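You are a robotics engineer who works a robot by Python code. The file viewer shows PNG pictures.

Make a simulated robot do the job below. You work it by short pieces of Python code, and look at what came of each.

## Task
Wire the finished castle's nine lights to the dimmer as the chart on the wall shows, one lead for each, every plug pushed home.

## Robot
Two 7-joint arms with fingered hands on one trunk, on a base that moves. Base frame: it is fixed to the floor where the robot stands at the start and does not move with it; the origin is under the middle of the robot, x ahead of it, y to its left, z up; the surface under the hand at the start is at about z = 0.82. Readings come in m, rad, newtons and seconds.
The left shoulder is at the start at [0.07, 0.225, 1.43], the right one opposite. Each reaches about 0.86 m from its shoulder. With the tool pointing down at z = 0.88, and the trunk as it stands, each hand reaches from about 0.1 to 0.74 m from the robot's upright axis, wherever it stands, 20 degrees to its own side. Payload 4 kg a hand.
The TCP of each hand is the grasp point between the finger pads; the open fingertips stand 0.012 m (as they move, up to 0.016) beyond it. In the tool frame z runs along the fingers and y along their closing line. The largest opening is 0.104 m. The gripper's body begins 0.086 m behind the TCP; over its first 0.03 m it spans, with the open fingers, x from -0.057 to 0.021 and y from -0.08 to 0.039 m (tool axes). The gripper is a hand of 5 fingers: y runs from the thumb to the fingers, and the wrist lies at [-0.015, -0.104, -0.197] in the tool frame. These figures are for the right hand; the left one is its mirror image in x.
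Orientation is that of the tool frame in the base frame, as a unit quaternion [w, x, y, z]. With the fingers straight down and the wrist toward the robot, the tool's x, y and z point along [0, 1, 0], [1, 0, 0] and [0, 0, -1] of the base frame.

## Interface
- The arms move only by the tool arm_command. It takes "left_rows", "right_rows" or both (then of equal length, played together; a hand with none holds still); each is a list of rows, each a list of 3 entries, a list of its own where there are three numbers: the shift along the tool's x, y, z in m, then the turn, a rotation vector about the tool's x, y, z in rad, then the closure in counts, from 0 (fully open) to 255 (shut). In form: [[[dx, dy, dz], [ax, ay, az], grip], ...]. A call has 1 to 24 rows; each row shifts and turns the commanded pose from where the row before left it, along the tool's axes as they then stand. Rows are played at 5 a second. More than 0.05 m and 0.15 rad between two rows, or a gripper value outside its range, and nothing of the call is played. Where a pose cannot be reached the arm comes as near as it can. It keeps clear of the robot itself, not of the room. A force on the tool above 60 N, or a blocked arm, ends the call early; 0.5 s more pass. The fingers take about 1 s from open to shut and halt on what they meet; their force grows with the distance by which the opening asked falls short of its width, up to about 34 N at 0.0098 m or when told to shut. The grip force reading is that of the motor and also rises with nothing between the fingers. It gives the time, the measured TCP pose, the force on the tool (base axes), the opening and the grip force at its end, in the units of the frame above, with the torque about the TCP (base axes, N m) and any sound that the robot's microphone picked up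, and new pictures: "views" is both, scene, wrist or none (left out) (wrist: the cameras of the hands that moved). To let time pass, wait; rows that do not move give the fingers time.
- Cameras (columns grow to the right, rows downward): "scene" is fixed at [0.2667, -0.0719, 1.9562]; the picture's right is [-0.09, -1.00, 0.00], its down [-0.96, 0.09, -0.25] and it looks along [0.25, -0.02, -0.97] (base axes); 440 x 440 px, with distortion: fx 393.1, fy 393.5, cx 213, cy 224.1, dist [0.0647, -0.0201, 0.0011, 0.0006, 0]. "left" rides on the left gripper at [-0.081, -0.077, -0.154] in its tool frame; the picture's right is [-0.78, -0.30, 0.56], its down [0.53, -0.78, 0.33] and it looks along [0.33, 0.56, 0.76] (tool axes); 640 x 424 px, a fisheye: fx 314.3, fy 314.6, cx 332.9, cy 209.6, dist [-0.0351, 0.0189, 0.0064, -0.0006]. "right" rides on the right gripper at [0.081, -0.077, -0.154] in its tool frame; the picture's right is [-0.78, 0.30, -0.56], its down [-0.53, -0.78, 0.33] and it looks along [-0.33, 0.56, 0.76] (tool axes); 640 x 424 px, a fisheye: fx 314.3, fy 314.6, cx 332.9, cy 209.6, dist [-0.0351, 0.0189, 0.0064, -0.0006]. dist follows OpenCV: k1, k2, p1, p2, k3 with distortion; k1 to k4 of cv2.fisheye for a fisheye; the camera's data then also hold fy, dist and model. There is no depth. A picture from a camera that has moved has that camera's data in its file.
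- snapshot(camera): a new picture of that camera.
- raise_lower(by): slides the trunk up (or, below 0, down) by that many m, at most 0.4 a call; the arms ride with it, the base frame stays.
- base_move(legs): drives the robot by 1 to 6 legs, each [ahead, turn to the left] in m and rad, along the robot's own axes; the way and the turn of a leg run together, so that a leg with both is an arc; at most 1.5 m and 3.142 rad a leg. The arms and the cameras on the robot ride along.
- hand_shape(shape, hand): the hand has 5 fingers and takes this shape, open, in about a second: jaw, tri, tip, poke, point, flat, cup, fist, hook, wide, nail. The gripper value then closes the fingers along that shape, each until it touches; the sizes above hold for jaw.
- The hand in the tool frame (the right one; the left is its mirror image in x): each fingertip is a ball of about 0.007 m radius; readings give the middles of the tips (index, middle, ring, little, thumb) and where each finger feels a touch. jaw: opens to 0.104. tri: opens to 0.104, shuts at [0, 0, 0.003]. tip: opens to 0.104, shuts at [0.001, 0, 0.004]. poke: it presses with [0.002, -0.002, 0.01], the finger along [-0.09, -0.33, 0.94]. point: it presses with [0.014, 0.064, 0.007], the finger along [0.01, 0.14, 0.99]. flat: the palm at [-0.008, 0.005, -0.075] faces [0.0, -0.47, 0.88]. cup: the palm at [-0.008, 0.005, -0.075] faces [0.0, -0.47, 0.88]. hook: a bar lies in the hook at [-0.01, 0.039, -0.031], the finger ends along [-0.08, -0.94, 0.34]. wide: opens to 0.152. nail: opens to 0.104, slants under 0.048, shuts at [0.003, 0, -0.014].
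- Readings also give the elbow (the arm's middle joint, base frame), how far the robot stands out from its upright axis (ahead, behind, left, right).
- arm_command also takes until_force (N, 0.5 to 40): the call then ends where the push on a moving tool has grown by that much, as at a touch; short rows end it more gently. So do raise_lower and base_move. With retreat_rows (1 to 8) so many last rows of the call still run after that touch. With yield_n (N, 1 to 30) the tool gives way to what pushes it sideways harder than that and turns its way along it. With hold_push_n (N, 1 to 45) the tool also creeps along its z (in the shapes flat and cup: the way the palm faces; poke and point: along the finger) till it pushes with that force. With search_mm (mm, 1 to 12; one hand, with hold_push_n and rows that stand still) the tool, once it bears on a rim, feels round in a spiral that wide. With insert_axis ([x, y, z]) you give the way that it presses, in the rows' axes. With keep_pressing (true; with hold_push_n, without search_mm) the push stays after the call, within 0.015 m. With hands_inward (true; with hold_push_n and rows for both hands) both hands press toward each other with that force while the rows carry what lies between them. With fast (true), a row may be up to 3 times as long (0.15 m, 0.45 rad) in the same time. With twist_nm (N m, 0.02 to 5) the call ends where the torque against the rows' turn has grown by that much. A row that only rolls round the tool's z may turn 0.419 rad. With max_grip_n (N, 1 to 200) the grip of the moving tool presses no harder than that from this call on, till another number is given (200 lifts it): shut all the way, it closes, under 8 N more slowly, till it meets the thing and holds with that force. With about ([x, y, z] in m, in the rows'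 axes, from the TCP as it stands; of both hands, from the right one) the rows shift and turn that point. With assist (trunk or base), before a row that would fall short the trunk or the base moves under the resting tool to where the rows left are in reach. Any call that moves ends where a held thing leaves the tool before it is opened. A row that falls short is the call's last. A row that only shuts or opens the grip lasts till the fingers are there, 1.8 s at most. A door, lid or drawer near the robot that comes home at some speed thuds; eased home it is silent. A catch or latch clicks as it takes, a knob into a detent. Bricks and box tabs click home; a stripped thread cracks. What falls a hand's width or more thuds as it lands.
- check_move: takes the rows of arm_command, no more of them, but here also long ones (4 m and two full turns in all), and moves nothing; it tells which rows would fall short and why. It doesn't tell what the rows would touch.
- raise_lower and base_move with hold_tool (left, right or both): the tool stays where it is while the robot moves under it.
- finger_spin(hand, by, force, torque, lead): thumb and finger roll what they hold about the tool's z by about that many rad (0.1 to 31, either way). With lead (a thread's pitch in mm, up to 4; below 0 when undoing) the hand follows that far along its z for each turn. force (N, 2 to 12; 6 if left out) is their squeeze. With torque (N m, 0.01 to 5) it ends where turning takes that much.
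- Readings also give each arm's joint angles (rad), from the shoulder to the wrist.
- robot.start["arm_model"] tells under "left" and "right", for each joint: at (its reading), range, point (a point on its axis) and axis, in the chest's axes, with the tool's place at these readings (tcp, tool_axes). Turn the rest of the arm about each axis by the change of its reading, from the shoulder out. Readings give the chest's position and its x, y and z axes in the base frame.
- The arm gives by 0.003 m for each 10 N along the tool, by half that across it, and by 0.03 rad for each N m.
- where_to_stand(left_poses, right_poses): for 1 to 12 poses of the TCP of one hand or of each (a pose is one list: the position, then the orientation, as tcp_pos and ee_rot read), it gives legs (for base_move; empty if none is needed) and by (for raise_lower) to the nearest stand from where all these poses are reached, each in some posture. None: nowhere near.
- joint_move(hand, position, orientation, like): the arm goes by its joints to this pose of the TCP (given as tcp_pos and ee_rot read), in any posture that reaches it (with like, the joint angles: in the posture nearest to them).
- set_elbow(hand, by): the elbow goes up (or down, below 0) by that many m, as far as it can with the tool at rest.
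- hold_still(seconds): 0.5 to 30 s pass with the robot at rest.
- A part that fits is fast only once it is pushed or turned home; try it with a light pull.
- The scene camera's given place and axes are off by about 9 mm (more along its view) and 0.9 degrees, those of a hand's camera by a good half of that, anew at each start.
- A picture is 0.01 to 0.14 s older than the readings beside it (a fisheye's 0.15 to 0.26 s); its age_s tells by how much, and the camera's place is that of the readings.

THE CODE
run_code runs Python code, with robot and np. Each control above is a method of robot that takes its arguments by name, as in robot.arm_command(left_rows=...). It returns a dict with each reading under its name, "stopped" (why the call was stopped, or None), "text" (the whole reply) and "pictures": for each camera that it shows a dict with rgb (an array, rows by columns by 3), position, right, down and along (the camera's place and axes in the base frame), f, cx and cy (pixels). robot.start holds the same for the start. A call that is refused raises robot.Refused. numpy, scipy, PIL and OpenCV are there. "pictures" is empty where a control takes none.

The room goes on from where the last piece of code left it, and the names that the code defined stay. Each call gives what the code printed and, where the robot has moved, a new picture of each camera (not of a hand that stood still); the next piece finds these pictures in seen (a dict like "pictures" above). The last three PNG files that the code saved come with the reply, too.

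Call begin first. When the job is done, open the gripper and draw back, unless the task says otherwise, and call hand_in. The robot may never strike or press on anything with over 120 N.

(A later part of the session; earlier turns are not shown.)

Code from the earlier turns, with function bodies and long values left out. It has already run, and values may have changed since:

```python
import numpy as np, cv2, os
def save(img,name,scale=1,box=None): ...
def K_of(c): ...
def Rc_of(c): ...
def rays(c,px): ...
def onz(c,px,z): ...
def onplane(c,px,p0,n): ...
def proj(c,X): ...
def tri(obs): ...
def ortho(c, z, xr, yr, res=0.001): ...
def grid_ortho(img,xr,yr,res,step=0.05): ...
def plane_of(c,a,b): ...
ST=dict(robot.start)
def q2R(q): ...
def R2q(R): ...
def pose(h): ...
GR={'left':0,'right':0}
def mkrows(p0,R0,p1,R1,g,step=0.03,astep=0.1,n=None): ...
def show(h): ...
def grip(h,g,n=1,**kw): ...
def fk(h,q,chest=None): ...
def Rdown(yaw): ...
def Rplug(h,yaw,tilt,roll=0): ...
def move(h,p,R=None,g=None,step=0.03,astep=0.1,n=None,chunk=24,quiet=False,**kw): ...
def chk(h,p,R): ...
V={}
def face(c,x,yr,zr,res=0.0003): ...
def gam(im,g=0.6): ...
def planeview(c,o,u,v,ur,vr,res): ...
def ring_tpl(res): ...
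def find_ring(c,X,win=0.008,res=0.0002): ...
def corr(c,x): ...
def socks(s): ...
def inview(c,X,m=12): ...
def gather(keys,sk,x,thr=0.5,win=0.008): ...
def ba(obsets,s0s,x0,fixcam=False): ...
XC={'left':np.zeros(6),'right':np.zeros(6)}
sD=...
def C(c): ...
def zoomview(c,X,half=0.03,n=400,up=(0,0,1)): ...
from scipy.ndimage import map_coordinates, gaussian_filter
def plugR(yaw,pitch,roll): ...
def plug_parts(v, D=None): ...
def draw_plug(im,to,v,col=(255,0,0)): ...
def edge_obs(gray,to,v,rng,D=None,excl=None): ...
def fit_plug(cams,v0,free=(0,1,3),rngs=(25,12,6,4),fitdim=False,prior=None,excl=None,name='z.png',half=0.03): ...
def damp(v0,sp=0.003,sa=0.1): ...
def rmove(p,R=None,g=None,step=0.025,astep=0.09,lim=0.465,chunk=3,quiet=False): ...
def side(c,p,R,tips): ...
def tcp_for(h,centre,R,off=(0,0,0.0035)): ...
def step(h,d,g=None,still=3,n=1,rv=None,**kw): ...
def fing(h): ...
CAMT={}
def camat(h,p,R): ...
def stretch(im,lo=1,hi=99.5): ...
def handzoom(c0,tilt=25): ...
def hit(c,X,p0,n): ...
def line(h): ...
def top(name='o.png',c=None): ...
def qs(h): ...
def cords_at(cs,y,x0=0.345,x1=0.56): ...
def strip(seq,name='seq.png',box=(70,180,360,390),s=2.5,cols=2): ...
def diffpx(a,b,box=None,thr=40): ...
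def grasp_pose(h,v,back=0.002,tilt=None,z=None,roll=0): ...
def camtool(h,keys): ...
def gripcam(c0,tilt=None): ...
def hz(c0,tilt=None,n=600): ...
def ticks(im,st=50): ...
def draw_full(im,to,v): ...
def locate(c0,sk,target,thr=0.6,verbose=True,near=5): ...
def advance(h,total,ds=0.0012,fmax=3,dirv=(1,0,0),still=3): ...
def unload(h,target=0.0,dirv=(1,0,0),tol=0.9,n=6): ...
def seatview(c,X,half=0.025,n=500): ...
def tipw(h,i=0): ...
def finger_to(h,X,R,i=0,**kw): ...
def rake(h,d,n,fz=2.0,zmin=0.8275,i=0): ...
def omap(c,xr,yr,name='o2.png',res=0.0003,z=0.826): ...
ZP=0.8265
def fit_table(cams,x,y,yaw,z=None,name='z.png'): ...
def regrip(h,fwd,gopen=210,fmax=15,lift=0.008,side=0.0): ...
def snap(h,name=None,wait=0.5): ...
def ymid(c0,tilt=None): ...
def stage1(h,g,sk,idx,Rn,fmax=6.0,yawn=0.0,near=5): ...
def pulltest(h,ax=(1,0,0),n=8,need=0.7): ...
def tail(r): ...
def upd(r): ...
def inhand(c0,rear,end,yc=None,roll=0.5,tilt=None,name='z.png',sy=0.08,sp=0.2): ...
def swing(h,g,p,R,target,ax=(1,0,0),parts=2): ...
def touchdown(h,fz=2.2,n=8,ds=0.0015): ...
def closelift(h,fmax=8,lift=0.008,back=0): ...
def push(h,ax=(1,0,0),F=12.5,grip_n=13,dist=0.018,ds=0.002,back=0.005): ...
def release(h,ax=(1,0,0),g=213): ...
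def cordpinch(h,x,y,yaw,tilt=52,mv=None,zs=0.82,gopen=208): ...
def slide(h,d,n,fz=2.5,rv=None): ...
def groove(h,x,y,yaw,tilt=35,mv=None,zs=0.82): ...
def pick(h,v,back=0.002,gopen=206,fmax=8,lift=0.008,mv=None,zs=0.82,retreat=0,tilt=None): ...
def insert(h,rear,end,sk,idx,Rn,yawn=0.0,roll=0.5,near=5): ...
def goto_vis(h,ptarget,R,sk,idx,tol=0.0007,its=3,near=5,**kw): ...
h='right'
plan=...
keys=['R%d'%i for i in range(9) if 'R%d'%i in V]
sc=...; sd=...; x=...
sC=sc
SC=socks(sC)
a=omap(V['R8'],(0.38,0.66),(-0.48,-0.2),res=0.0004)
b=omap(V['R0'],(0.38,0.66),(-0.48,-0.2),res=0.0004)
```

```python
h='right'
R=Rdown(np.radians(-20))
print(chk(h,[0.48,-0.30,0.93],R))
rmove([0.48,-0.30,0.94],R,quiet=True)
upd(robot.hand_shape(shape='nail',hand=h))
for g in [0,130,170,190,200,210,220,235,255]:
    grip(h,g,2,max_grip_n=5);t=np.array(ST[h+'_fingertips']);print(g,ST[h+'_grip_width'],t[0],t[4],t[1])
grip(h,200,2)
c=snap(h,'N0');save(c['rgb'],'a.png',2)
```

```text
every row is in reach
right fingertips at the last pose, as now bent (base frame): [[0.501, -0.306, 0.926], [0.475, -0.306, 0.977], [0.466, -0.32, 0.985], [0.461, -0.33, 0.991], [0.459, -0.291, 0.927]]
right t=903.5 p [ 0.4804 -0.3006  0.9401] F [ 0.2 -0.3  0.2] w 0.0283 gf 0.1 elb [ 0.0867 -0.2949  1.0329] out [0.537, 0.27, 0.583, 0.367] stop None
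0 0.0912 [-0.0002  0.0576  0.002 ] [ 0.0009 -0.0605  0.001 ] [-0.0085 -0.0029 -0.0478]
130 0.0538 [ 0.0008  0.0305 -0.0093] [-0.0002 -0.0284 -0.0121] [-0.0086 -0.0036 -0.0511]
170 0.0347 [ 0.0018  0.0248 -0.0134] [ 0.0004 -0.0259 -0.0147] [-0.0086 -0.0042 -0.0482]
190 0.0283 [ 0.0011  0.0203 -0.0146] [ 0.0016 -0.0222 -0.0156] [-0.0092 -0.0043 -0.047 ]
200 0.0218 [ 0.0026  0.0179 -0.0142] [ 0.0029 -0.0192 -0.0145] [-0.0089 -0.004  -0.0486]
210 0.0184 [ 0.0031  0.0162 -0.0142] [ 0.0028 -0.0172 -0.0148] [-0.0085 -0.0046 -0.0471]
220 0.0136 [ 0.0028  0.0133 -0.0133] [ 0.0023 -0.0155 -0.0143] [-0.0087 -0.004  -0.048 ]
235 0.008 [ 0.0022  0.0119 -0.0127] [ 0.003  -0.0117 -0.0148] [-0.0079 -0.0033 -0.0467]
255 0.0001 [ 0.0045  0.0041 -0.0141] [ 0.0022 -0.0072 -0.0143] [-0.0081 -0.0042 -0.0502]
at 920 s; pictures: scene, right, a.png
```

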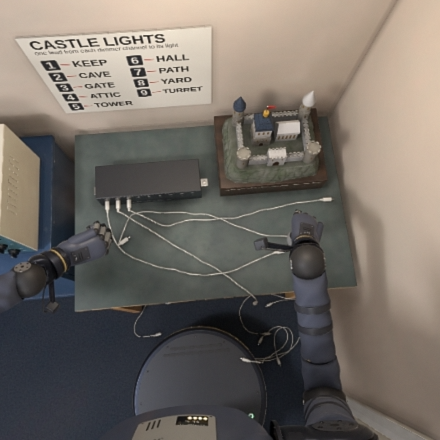

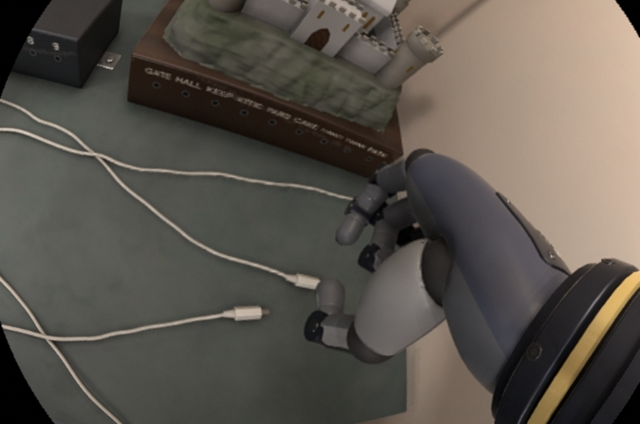

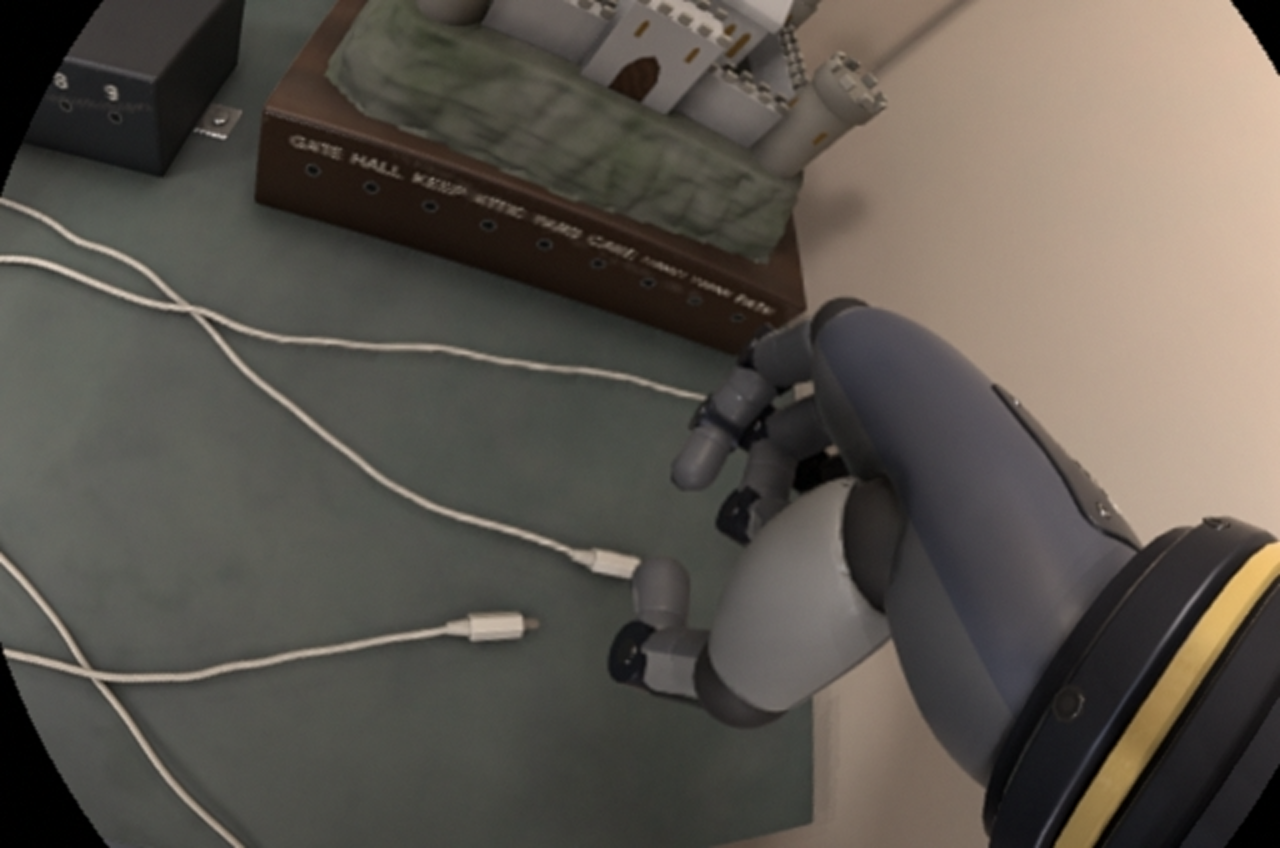

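```python
NAIL=np.array([0.0028,-0.0007,-0.0145])
def nail_pose(h,x,y,yaw,zt,flip=False):
    """upright nail pinch across a plug of heading yaw (deg); the plug points away from the camera unless flip"""
    s=1 if h=='left' else -1
    R=Rplug(h,yaw+(180 if flip else 0),0)
    return np.array([x,y,zt])-R@(NAIL*[-s,1,1]),R
p,R=nail_pose(h,0.483,-0.345,-110,0.87)
rmove(p,R,quiet=True)
c1=snap(h,'N1');c2=snap(h,'N2',wait=1.0)
a=omap(c1,(0.43,0.55),(-0.40,-0.27),res=0.00025);b=omap(c2,(0.43,0.55),(-0.40,-0.27),res=0.00025)
save(np.hstack([a,b]),'o2.png')
v1=fit_table([c1],0.483,-0.345,-110);v2=fit_table([c2],0.483,-0.345,-110)
```

```text
right t=924.6 p [ 0.4822 -0.3476  0.856 ] F [ 0.9 -1.1  0.2] w 0.0228 gf 0.0 elb [ 0.0674 -0.3103  1.0328] out [0.542, 0.27, 0.584, 0.414] stop None
plug [ 0.4803 -0.3454  0.8265] [-106.9    0.     0. ] n [3] med 0.04
plug [ 0.4834 -0.345   0.8265] [-91.8   0.    0. ] n [7] med 0.12
at 927 s; pictures: scene, right, o2.png, z.png
```

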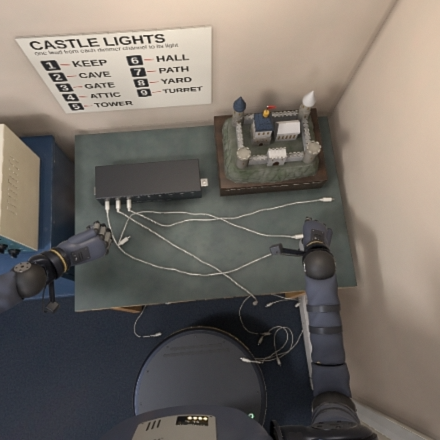

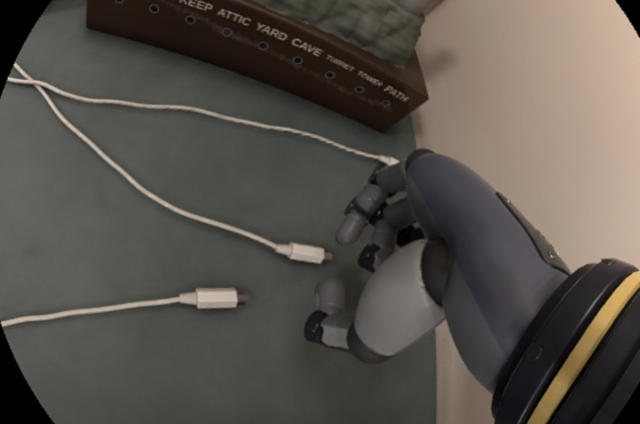

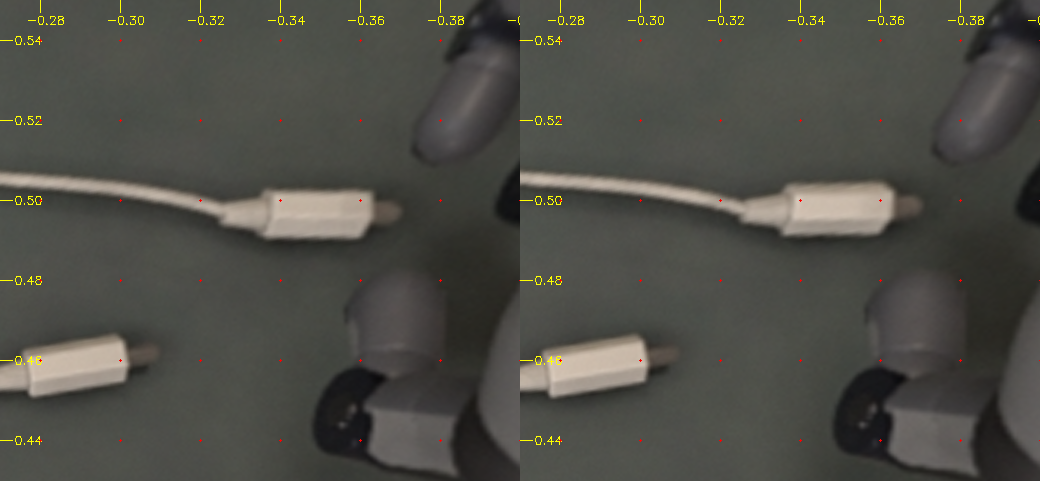

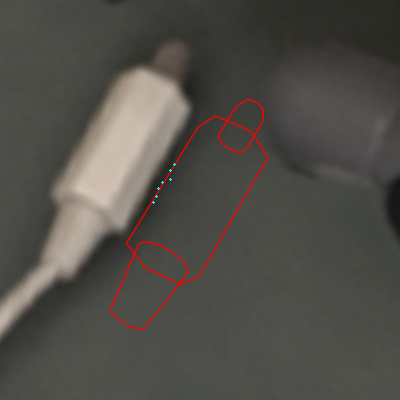

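```python
def plug_tpl(yaw,res=0.0005,half=0.026):
    n=int(half/res);yy,xx=np.mgrid[-n:n+1,-n:n+1]*res
    X,Y=-yy,-xx   # picture up = +x, picture left = +y
    a=X*np.cos(yaw)+Y*np.sin(yaw);b=np.abs(-X*np.sin(yaw)+Y*np.cos(yaw))
    t=((np.abs(a)<0.0125)&(b<0.006))|((a<0)&(a>-0.022)&(b<0.0042+(a+0.0115)*0.133))
    m=(a<0.022)&(a>-0.021)&(b<0.012)
    return gaussian_filter(t.astype(np.float32),1.5),m.astype(np.float32)
def detect(c,x,y,rad=0.03,z=None,yaws=None,res=0.0005):
    z=ZP if z is None else z;H=rad+0.026
    im=planeview(C(c),[x,y,z],[0,-1,0],[-1,0,0],(-H,H),(-H,H),res).astype(np.float32).mean(2)
    best=(-9,)
    for yw in (range(-180,180,6) if yaws is None else yaws):
        t,m=plug_tpl(np.radians(yw),res)
        tm=(t*m).sum()/m.sum();k=(t-tm)*m
        num=cv2.matchTemplate(im,k,cv2.TM_CCORR);s1=cv2.matchTemplate(im,m,cv2.TM_CCORR);s2=cv2.matchTemplate(im*im,m,cv2.TM_CCORR)
        sc=num/np.sqrt((np.maximum(s2-s1**2/m.sum(),0)+m.sum()*100)*(k*k).sum())
        j=np.unravel_index(sc.argmax(),sc.shape)
        if sc[j]>best[0]: n=t.shape[0]//2;best=(float(sc[j]),x+H-(j[0]+n)*res,y+H-(j[1]+n)*res,yw)
    return best
def findplug(c,x,y,rad=0.03,z=None,yaws=None,name='z.png'):
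    sc,x,y,yw=detect(c,x,y,rad,z,yaws)
    print('  match %.2f at %.4f %.4f %d'%(sc,x,y,yw))
    v=fit_table([c],x,y,yw,z,name=name);findplug.score=sc
    return v
def nailpick(h,v,zs=0.82,gopen=198,fwd=0.0,flip=False,lift=3,fmax=5):
    yaw=np.degrees(v[3]);x,y=v[:2]+fwd*np.array([np.cos(v[3]),np.sin(v[3])])
    p,R=nail_pose(h,x,y,yaw,zs+0.022,flip)
    move(h,p,R,g=gopen,step=0.012,quiet=True)
    p,R=nail_pose(h,x,y,yaw,zs+0.002,flip)
    move(h,p,R,step=0.003,until_force=2.5,quiet=True)
    step(h,[0,0,0],still=3);line(h);print('  tips',tipw(h,0),tipw(h,4),ST.get(h+'_touch'))
    c=snap(h,'pre',wait=0)
    GR[h]=255
    upd(robot.arm_command(**{h+'_rows':[[[0,0,0],[0,0,0],255]]*4},max_grip_n=fmax,hold_push_n=3));line(h);fing(h)
    step(h,[0,0,0.008*lift],n=lift,still=3);line(h);fing(h)
    c2=snap(h,'held',wait=0)
    save(np.hstack([c['rgb'][170:380,220:430],c2['rgb'][170:380,220:430]]),'n.png',3)
    return ST[h+'_grip_width']>0.003
c=snap(h,'N1');v=findplug(c,0.497,-0.349)
if findplug.score>0.7: print(nailpick(h,v))
```

```text
match 0.93 at 0.4985 -0.3495 -84
plug [ 0.4981 -0.348   0.8265] [-86.4   0.    0. ] n [52] med 0.51
  p [ 0.5003 -0.3508  0.8128] F [0.15, 0.09, 2.44] T [0.05, -0.05, -0.01] w 0.0231 gf 0.1 
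  tips [ 0.5193 -0.347   0.8267] [ 0.48   -0.3503  0.8277] [[0.0064, 0.0148, -0.0054], None, None, None, None]
  p [ 0.4986 -0.3504  0.8128] F [-0.04, 0.47, 2.03] T [0.01, -0.03, -0.01] w 0.0083 gf 4.8 
  w 0.0083 gf 4.8 idx [0.0046, 0.0098, -0.0134] th [0.0033, -0.0133, -0.0146] touch [[0.0053, 0.0082, -0.012], None, None, None, [0.0023, -0.0063, -0.0155]] F [-0.04, 0.47, 2.03]
  p [ 0.4981 -0.3511  0.8339] F [0.02, -0.17, 0.16] T [0.02, -0.04, 0.01] w 0.0081 gf 5.7 
  w 0.0081 gf 5.7 idx [0.0031, 0.0096, -0.0135] th [0.0033, -0.0133, -0.0146] touch [[0.0046, 0.0047, -0.0139], None, None, None, [0.0025, -0.007, -0.0156]] F [0.02, -0.17, 0.16]
True
at 941 s; pictures: scene, right, z.png, n.png
```

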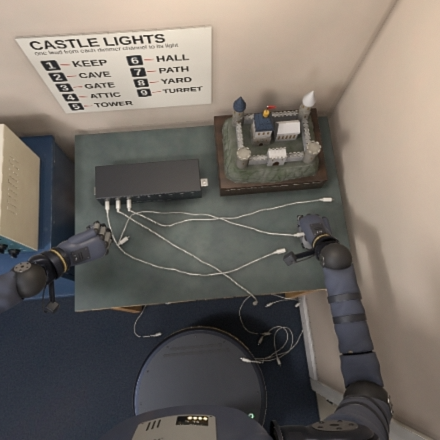

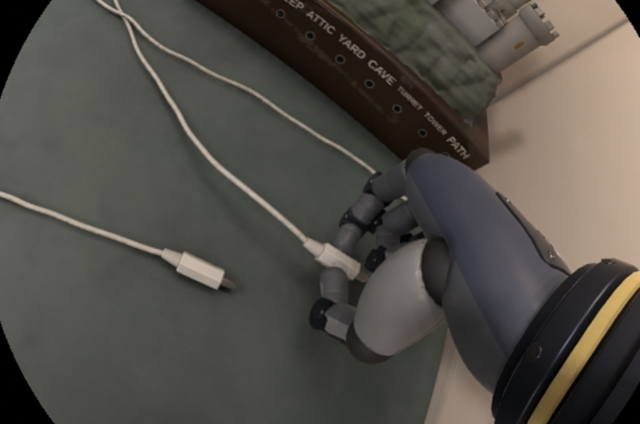

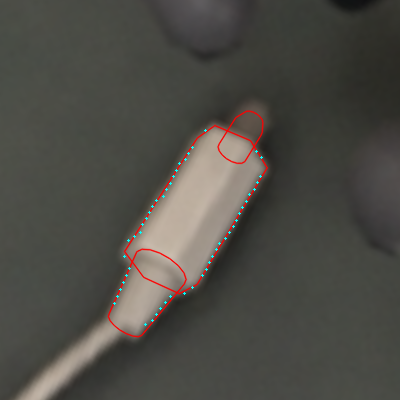

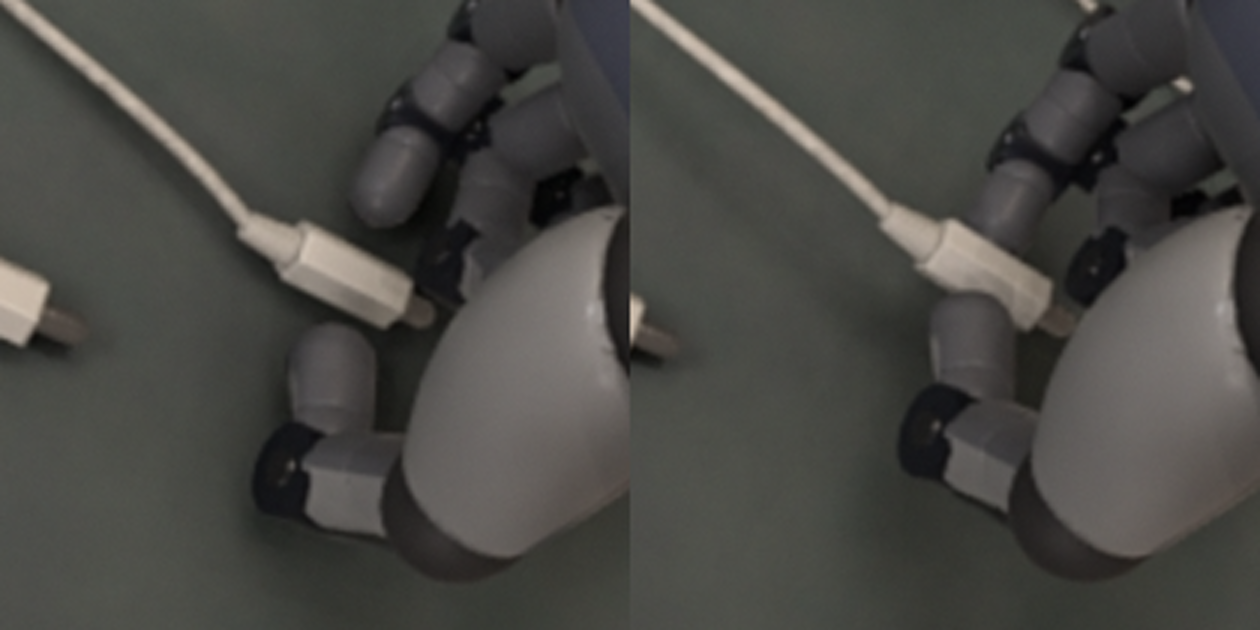

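```python
grip(h,255,1,max_grip_n=7)
p,R=pose(h)
ims=[]
for dz in (0.10,0.19):
    rmove([0.49,-0.375,p[2]+dz],R,step=0.015,chunk=8,quiet=True);fing(h)
    c=snap(h,'N1');ims.append(c['rgb'][170:380,220:430])
    if ST[h+'_grip_width']<0.003: break
save(np.hstack(ims),'n.png',3)
top();
```

```text
lowered elbow [0.0924, -0.3433, 1.043]
right t=947.6 p [ 0.4915 -0.3743  0.9353] F [ 0.  -0.2  0.5] w 0.0061 gf 6.6 elb [ 0.0924 -0.3433  1.043 ] out [0.544, 0.27, 0.584, 0.44] stop None
  w 0.0061 gf 6.6 idx [0.0042, 0.0082, -0.0137] th [0.0027, -0.0131, -0.0157] touch [[0.0049, 0.0049, -0.0138], None, None, None, [0.0021, -0.0071, -0.0153]] F None
right t=950.5 p [ 0.489  -0.3732  1.0231] F [-0.4  0.2 -0.6] w 0.0065 gf 6.8 elb [ 0.1242 -0.3672  1.0555] out [0.542, 0.27, 0.584, 0.442] stop None
  w 0.0065 gf 6.8 idx [0.004, 0.0096, -0.0144] th [0.002, -0.0144, -0.0136] touch [[0.0047, 0.004, -0.014], None, None, None, [0.0022, -0.0083, -0.0135]] F None
at 953 s; pictures: scene, right, n.png, o.png
```

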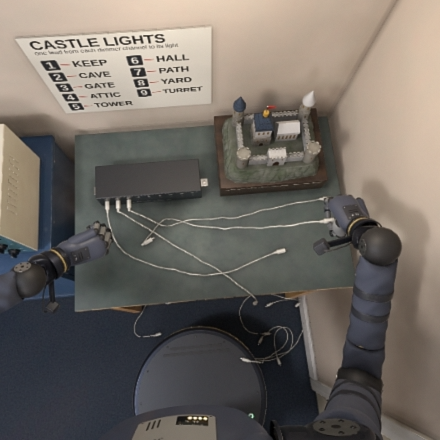

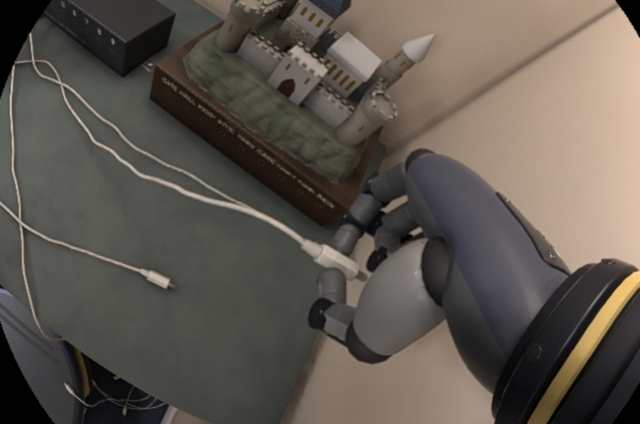

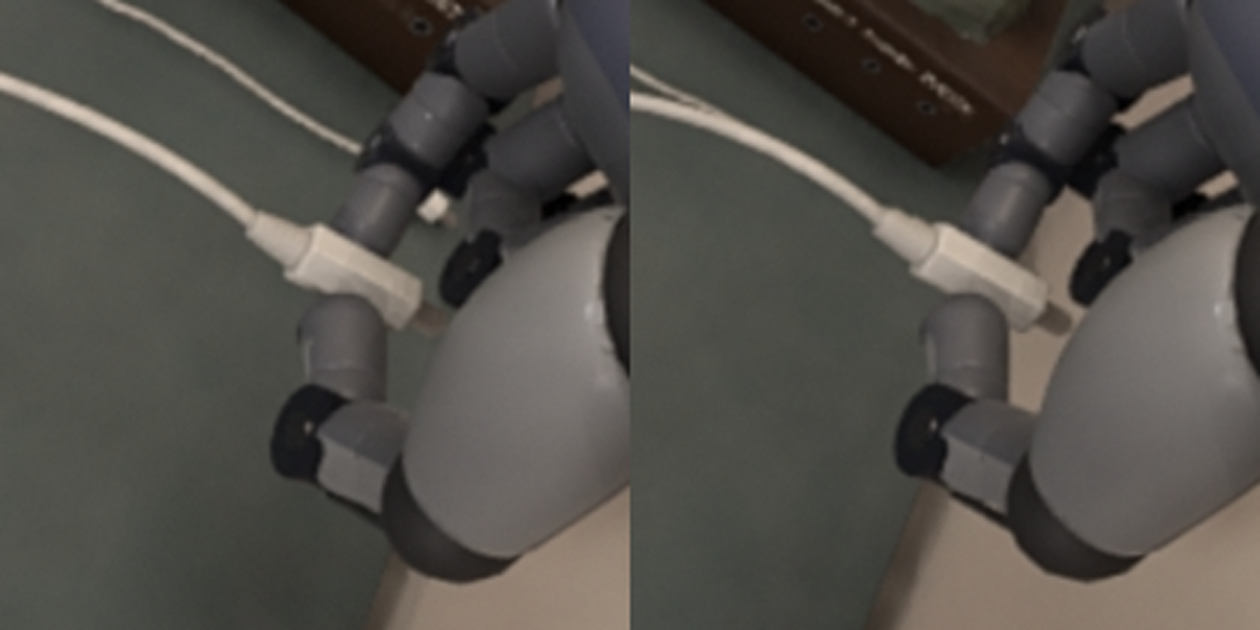

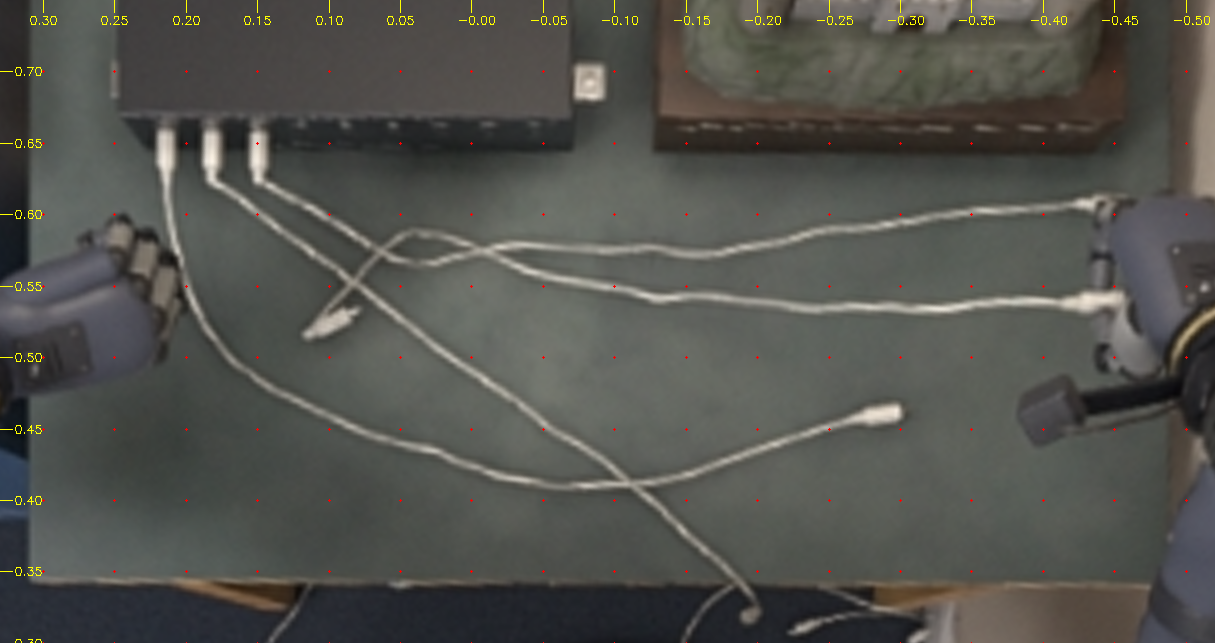

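```python
c0=qs('left');a=omap(c0,(0.48,0.64),(-0.05,0.18),res=0.0003)
rmove([0.48,-0.375,1.10],R,step=0.012,chunk=8,quiet=True);fing(h)
upd(robot.hold_still(seconds=0.5))
c0=qs('left');b=omap(c0,(0.48,0.64),(-0.05,0.18),res=0.0003)
save(np.hstack([a,b]),'o2.png')
top();
```

```text
!! right hand out of reach, approached as far as the arm can: row 1
  lowered elbow [0.1877, -0.3288, 1.0592]
right t=958.9 p [ 0.479  -0.3758  1.1002] F [-1.   0.3  0.7] w 0.0063 gf 7.6 elb [ 0.1877 -0.3288  1.0592] out [0.538, 0.27, 0.584, 0.442] stop None
  w 0.0063 gf 7.6 idx [0.0044, 0.01, -0.0144] th [0.0039, -0.0131, -0.0146] touch [[0.0031, 0.0055, -0.0136], None, None, None, [0.0027, -0.0067, -0.0143]] F None
at 961 s; pictures: scene, right, o2.png, o.png
```

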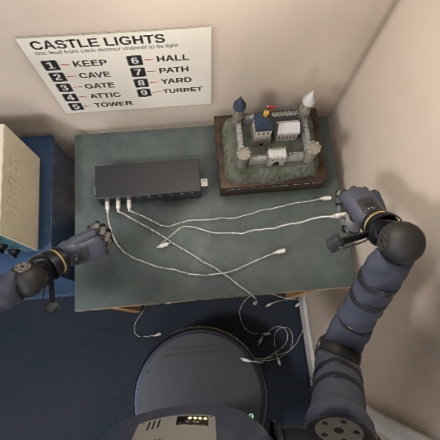

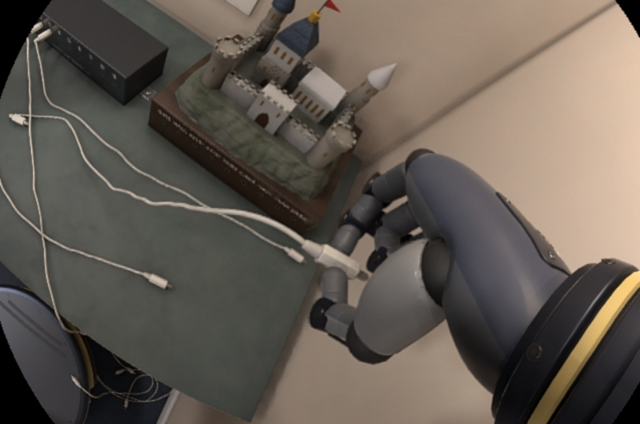

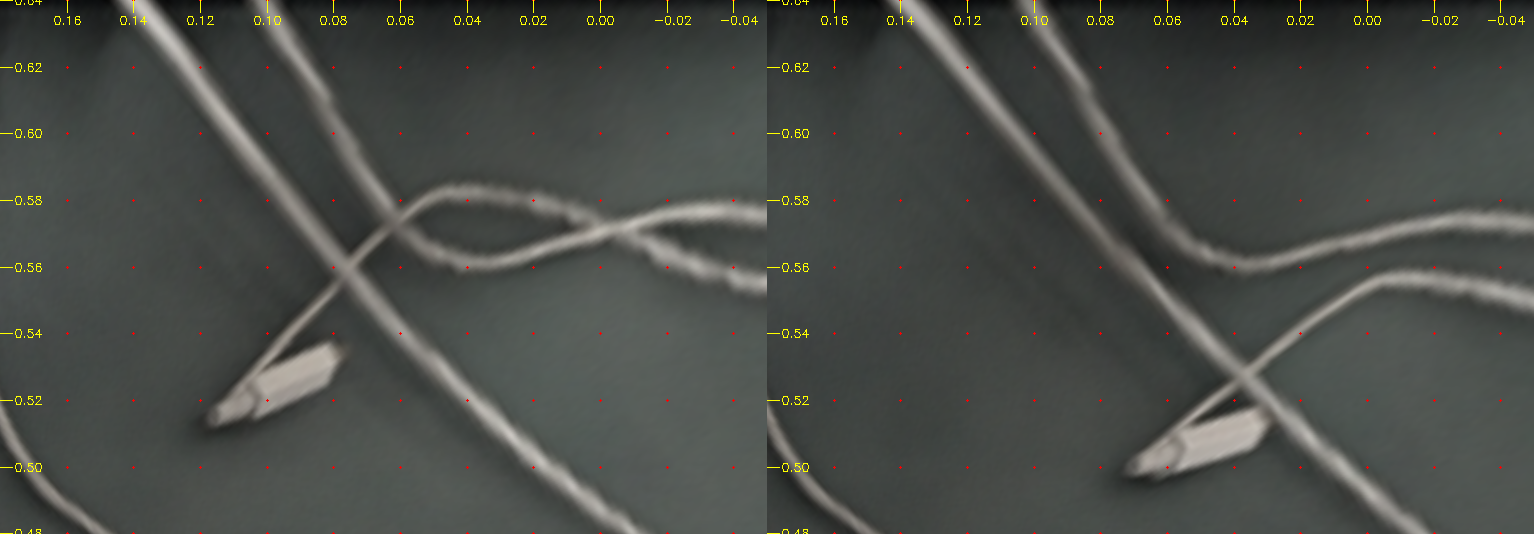

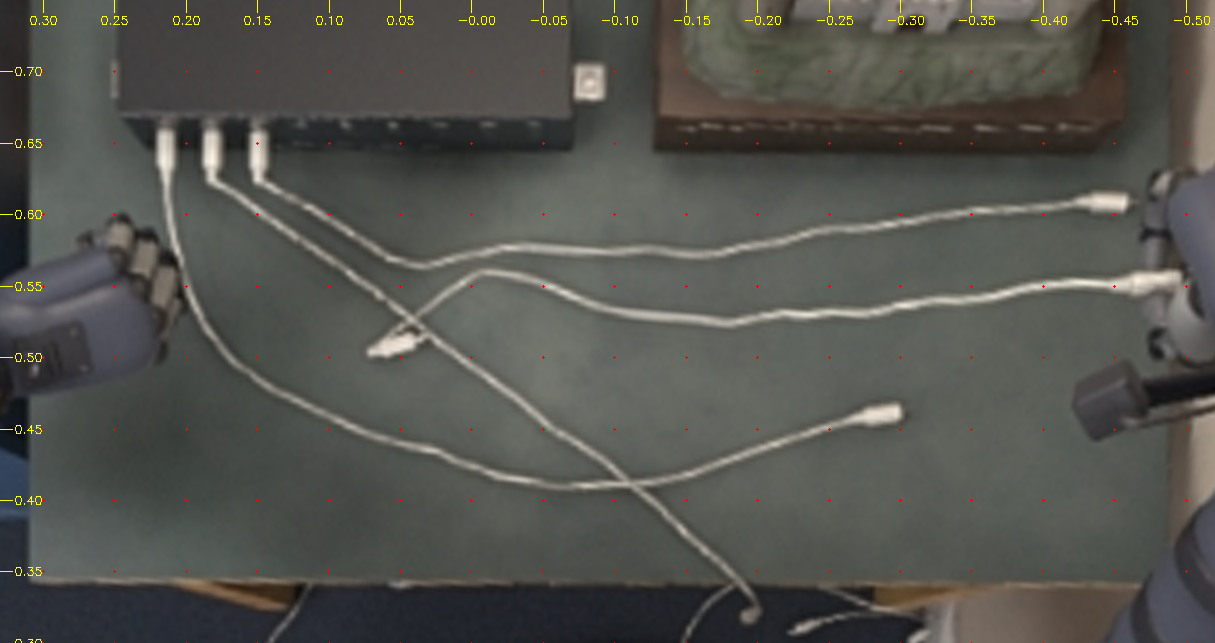

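```python
h='left'
p,R=nail_pose(h,0.562,0.104,55,0.90)
print(chk(h,p,R))
move(h,p+[0,0,0.03],R,step=0.03,astep=0.12)
upd(robot.hand_shape(shape='nail',hand=h));grip(h,205,2)
p,R=nail_pose(h,0.562,0.104,55,0.868)
move(h,p,R,step=0.015)
c=snap(h,'N1');cs=qs('scene')
def cordmaps(cams,xr,yr,zs,res=0.0004):
    return np.vstack([np.hstack([grid_ortho(ortho(C(c),z,xr,yr,res),xr,yr,res,0.02) for c in cams]) for z in zs])
save(cordmaps([c,c0],(0.50,0.62),(0.02,0.20),[0.835,0.845]),'o2.png')
```

```text
every row is in reach
left fingertips at the last pose, as now bent (base frame): [[0.578, 0.096, 0.883], [0.566, 0.115, 0.935], [0.572, 0.131, 0.942], [0.577, 0.14, 0.949], [0.548, 0.117, 0.884]]
left t=966.6 p [0.5633 0.1049 0.9166] F [0.  0.7 0.4] w 0.0204 gf 0.1 elb [0.3183 0.4115 1.2359] out [0.618, 0.27, 0.481, 0.442] stop None
left t=971.8 p [0.5647 0.1069 0.8535] F [-0.3 -0.1 -0.3] w 0.0205 gf 0.0 elb [0.3176 0.3898 1.207 ] out [0.619, 0.27, 0.461, 0.442] stop None
at 973 s; pictures: scene, left, o2.png
```

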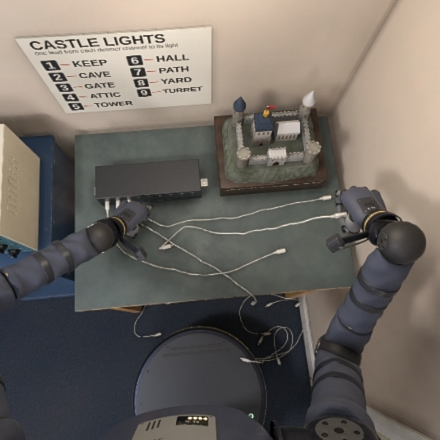

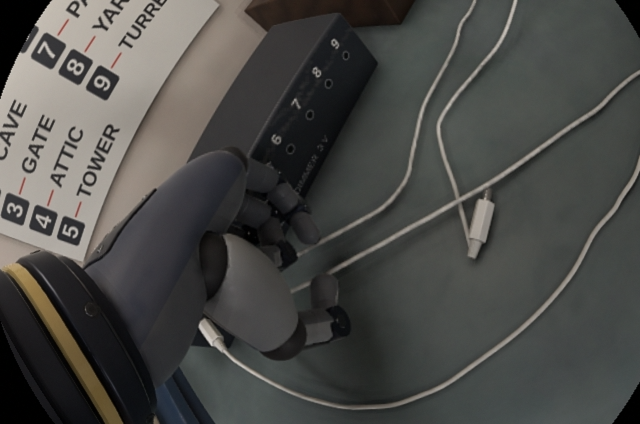

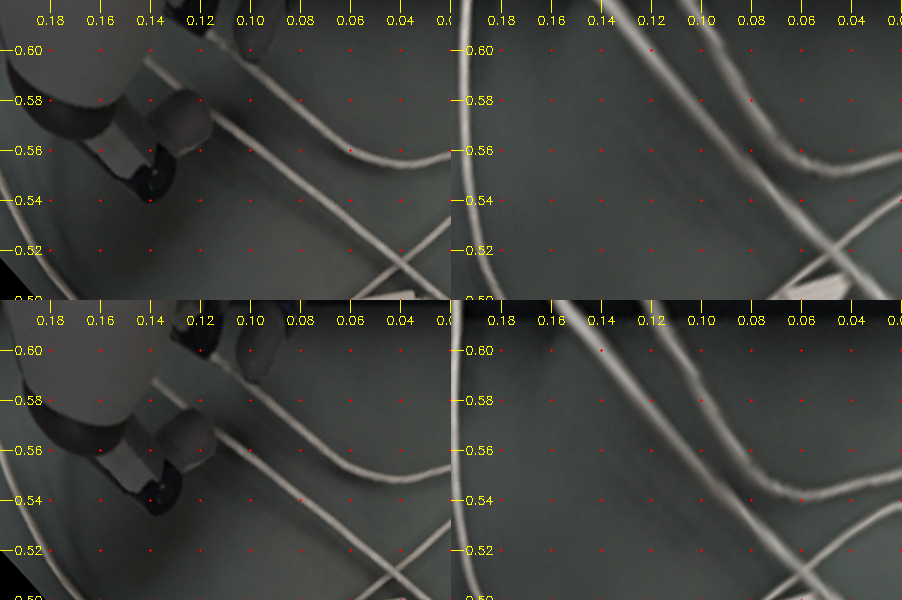

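```python
p,R=nail_pose(h,0.559,0.102,55,0.833)
move(h,p+[-0.0015,-0.001,0],R,g=213,step=0.005,until_force=2)
grip(h,255,3,max_grip_n=4);fing(h)
c1=snap(h,wait=0)
move(h,pose(h)[0]+[-0.005,0,0.05],step=0.005,until_force=2)
c2=snap(h)
save(np.hstack([c1['rgb'][120:400,200:560],c2['rgb'][120:400,200:560]]),'n.png',2)
```

```text
left t=978.1 p [0.5613 0.1027 0.8177] F [ 0.  -0.3 -0.6] w 0.0172 gf 0.0 elb [0.3117 0.3738 1.182 ] out [0.615, 0.27, 0.446, 0.442] stop None
  w 0.0 gf 4.1 idx [-0.0048, 0.0041, -0.0135] th [-0.0033, -0.0094, -0.0138] touch None F [0.26, -0.07, 0.09]
left t=983.4 p [0.5573 0.1039 0.8682] F [0.7 1.  0.3] w 0.0 gf 4.3 elb [0.3148 0.3961 1.2088] out [0.611, 0.27, 0.469, 0.442] stop None
at 985 s; pictures: scene, left, n.png
```

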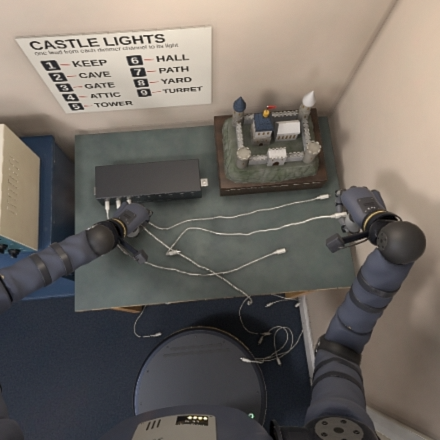

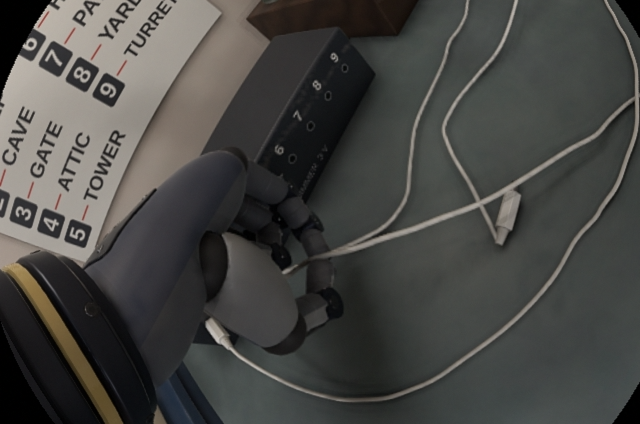

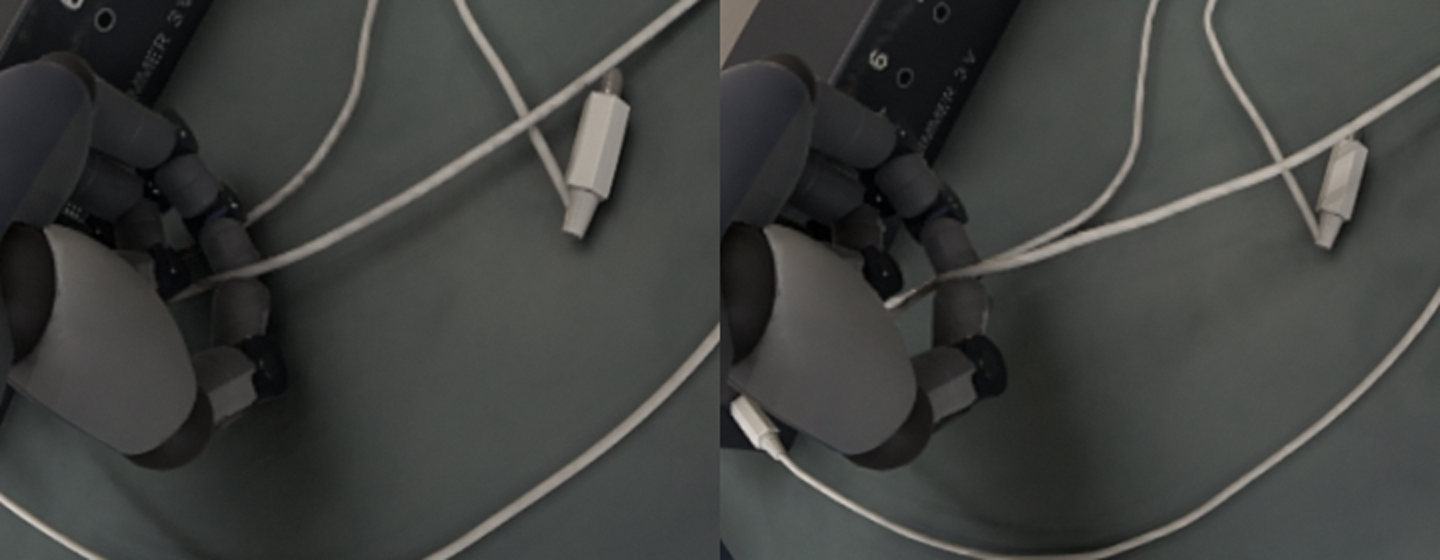

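```python
move(h,[0.53,0.075,0.915],step=0.005,until_force=2)
cs1=snap('scene')
pr,Rr=pose('right')
rmove([0.44,-0.385,1.135],Rr,step=0.01,chunk=8,quiet=True);fing('right')
c2=snap(h);top();
```

```text
left t=988.5 p [0.5541 0.101  0.8713] F [ 1.1  1.6 -0.9] w 0.0 gf 3.5 elb [0.3125 0.3966 1.2115] out [0.608, 0.27, 0.469, 0.442] stop stopped in row 3 (left hand): the force on the tool changed by as much as was asked; the commanded pose now lies on the row's line, as far along as the tool got
!! right hand out of reach, approached as far as the arm can: row 1
  lowered elbow [0.171, -0.3632, 1.0693]
right t=992.3 p [ 0.4395 -0.3828  1.1349] F [-0.4  0.8 -0.3] w 0.0064 gf 6.8 elb [ 0.171  -0.3632  1.0693] out [0.609, 0.27, 0.47, 0.448] stop None
  w 0.0064 gf 6.8 idx [0.0044, 0.01, -0.0144] th [0.003, -0.0134, -0.0153] touch [[0.0036, 0.0051, -0.0141], None, None, None, [0.0034, -0.0072, -0.0152]] F None
at 994 s; pictures: scene, right, left, o.png
```

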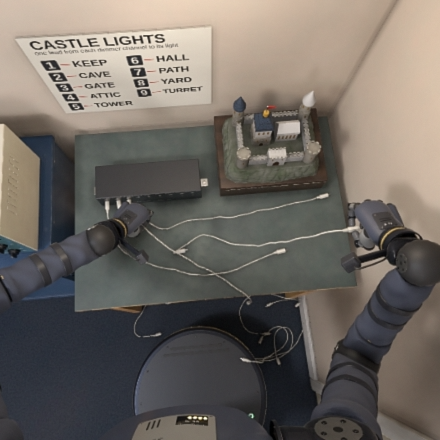

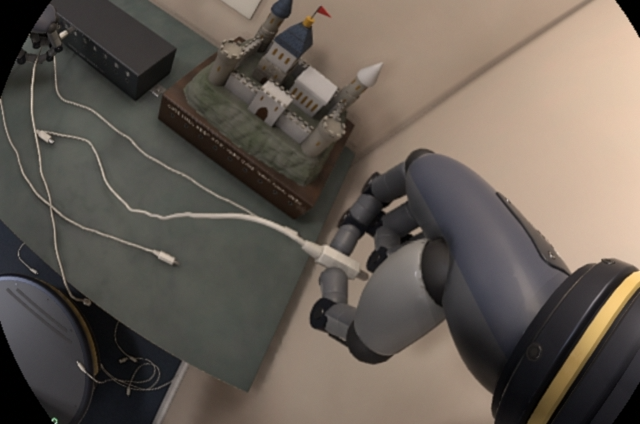

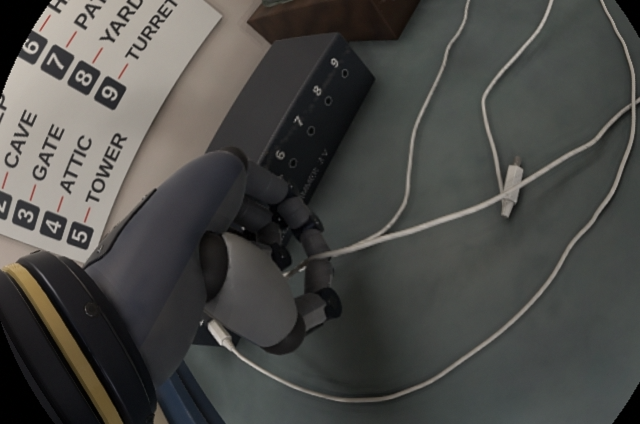

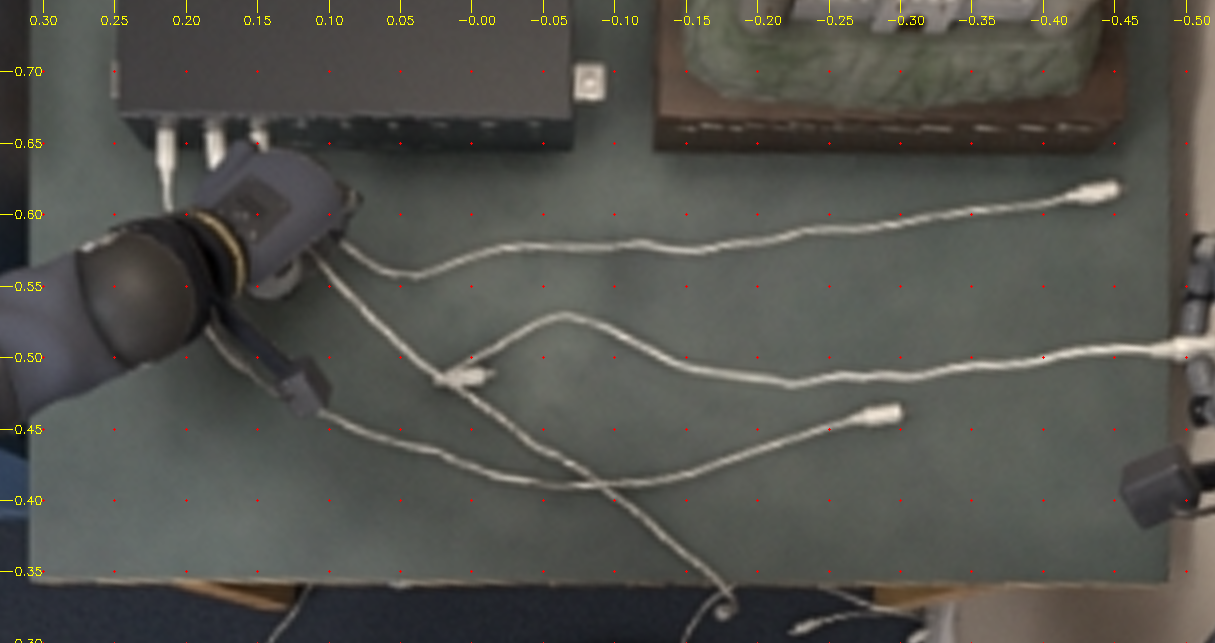

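```python
step(h,[0,0,0],still=4);line(h);fing(h)
step(h,[-0.012,0.018,0.008],n=4,still=4);line(h);fing(h)
rmove([0.385,-0.39,1.135],Rr,step=0.01,chunk=8,quiet=True);fing('right')
c2=snap(h);top();save(c2['rgb'],'n.png',4,box=(240,200,400,330))
```

```text
p [0.5541 0.1011 0.8712] F [1.13, 1.48, -0.59] T [-0.03, 0.03, 0.03] w 0.0 gf 4.7 
  w 0.0 gf 4.7 idx [-0.0048, 0.0041, -0.0135] th [-0.0019, -0.0072, -0.0151] touch None F [1.13, 1.48, -0.59]
  p [0.5423 0.119  0.8785] F [1.87, 1.22, -0.94] T [-0.01, 0.02, -0.01] w 0.0 gf 4.3 
  w 0.0 gf 4.3 idx [-0.0048, 0.0041, -0.0135] th [-0.0019, -0.0072, -0.0151] touch None F [1.87, 1.22, -0.94]
!! right hand out of reach, approached as far as the arm can: row 1
  lowered elbow [0.1214, -0.3929, 1.0696]
elbow too near the wall
right t=1002.5 p [ 0.3853 -0.3886  1.1363] F [-0.5  0.  -0.2] w 0.0066 gf 6.3 elb [ 0.1214 -0.3929  1.0696] out [0.596, 0.27, 0.489, 0.47] stop None
  w 0.0066 gf 6.3 idx [0.0044, 0.01, -0.0144] th [0.0036, -0.0134, -0.015] touch [[0.0039, 0.0032, -0.0142], None, None, None, [0.003, -0.0071, -0.0148]] F None
at 1004 s; pictures: scene, right, left, o.png, n.png
```

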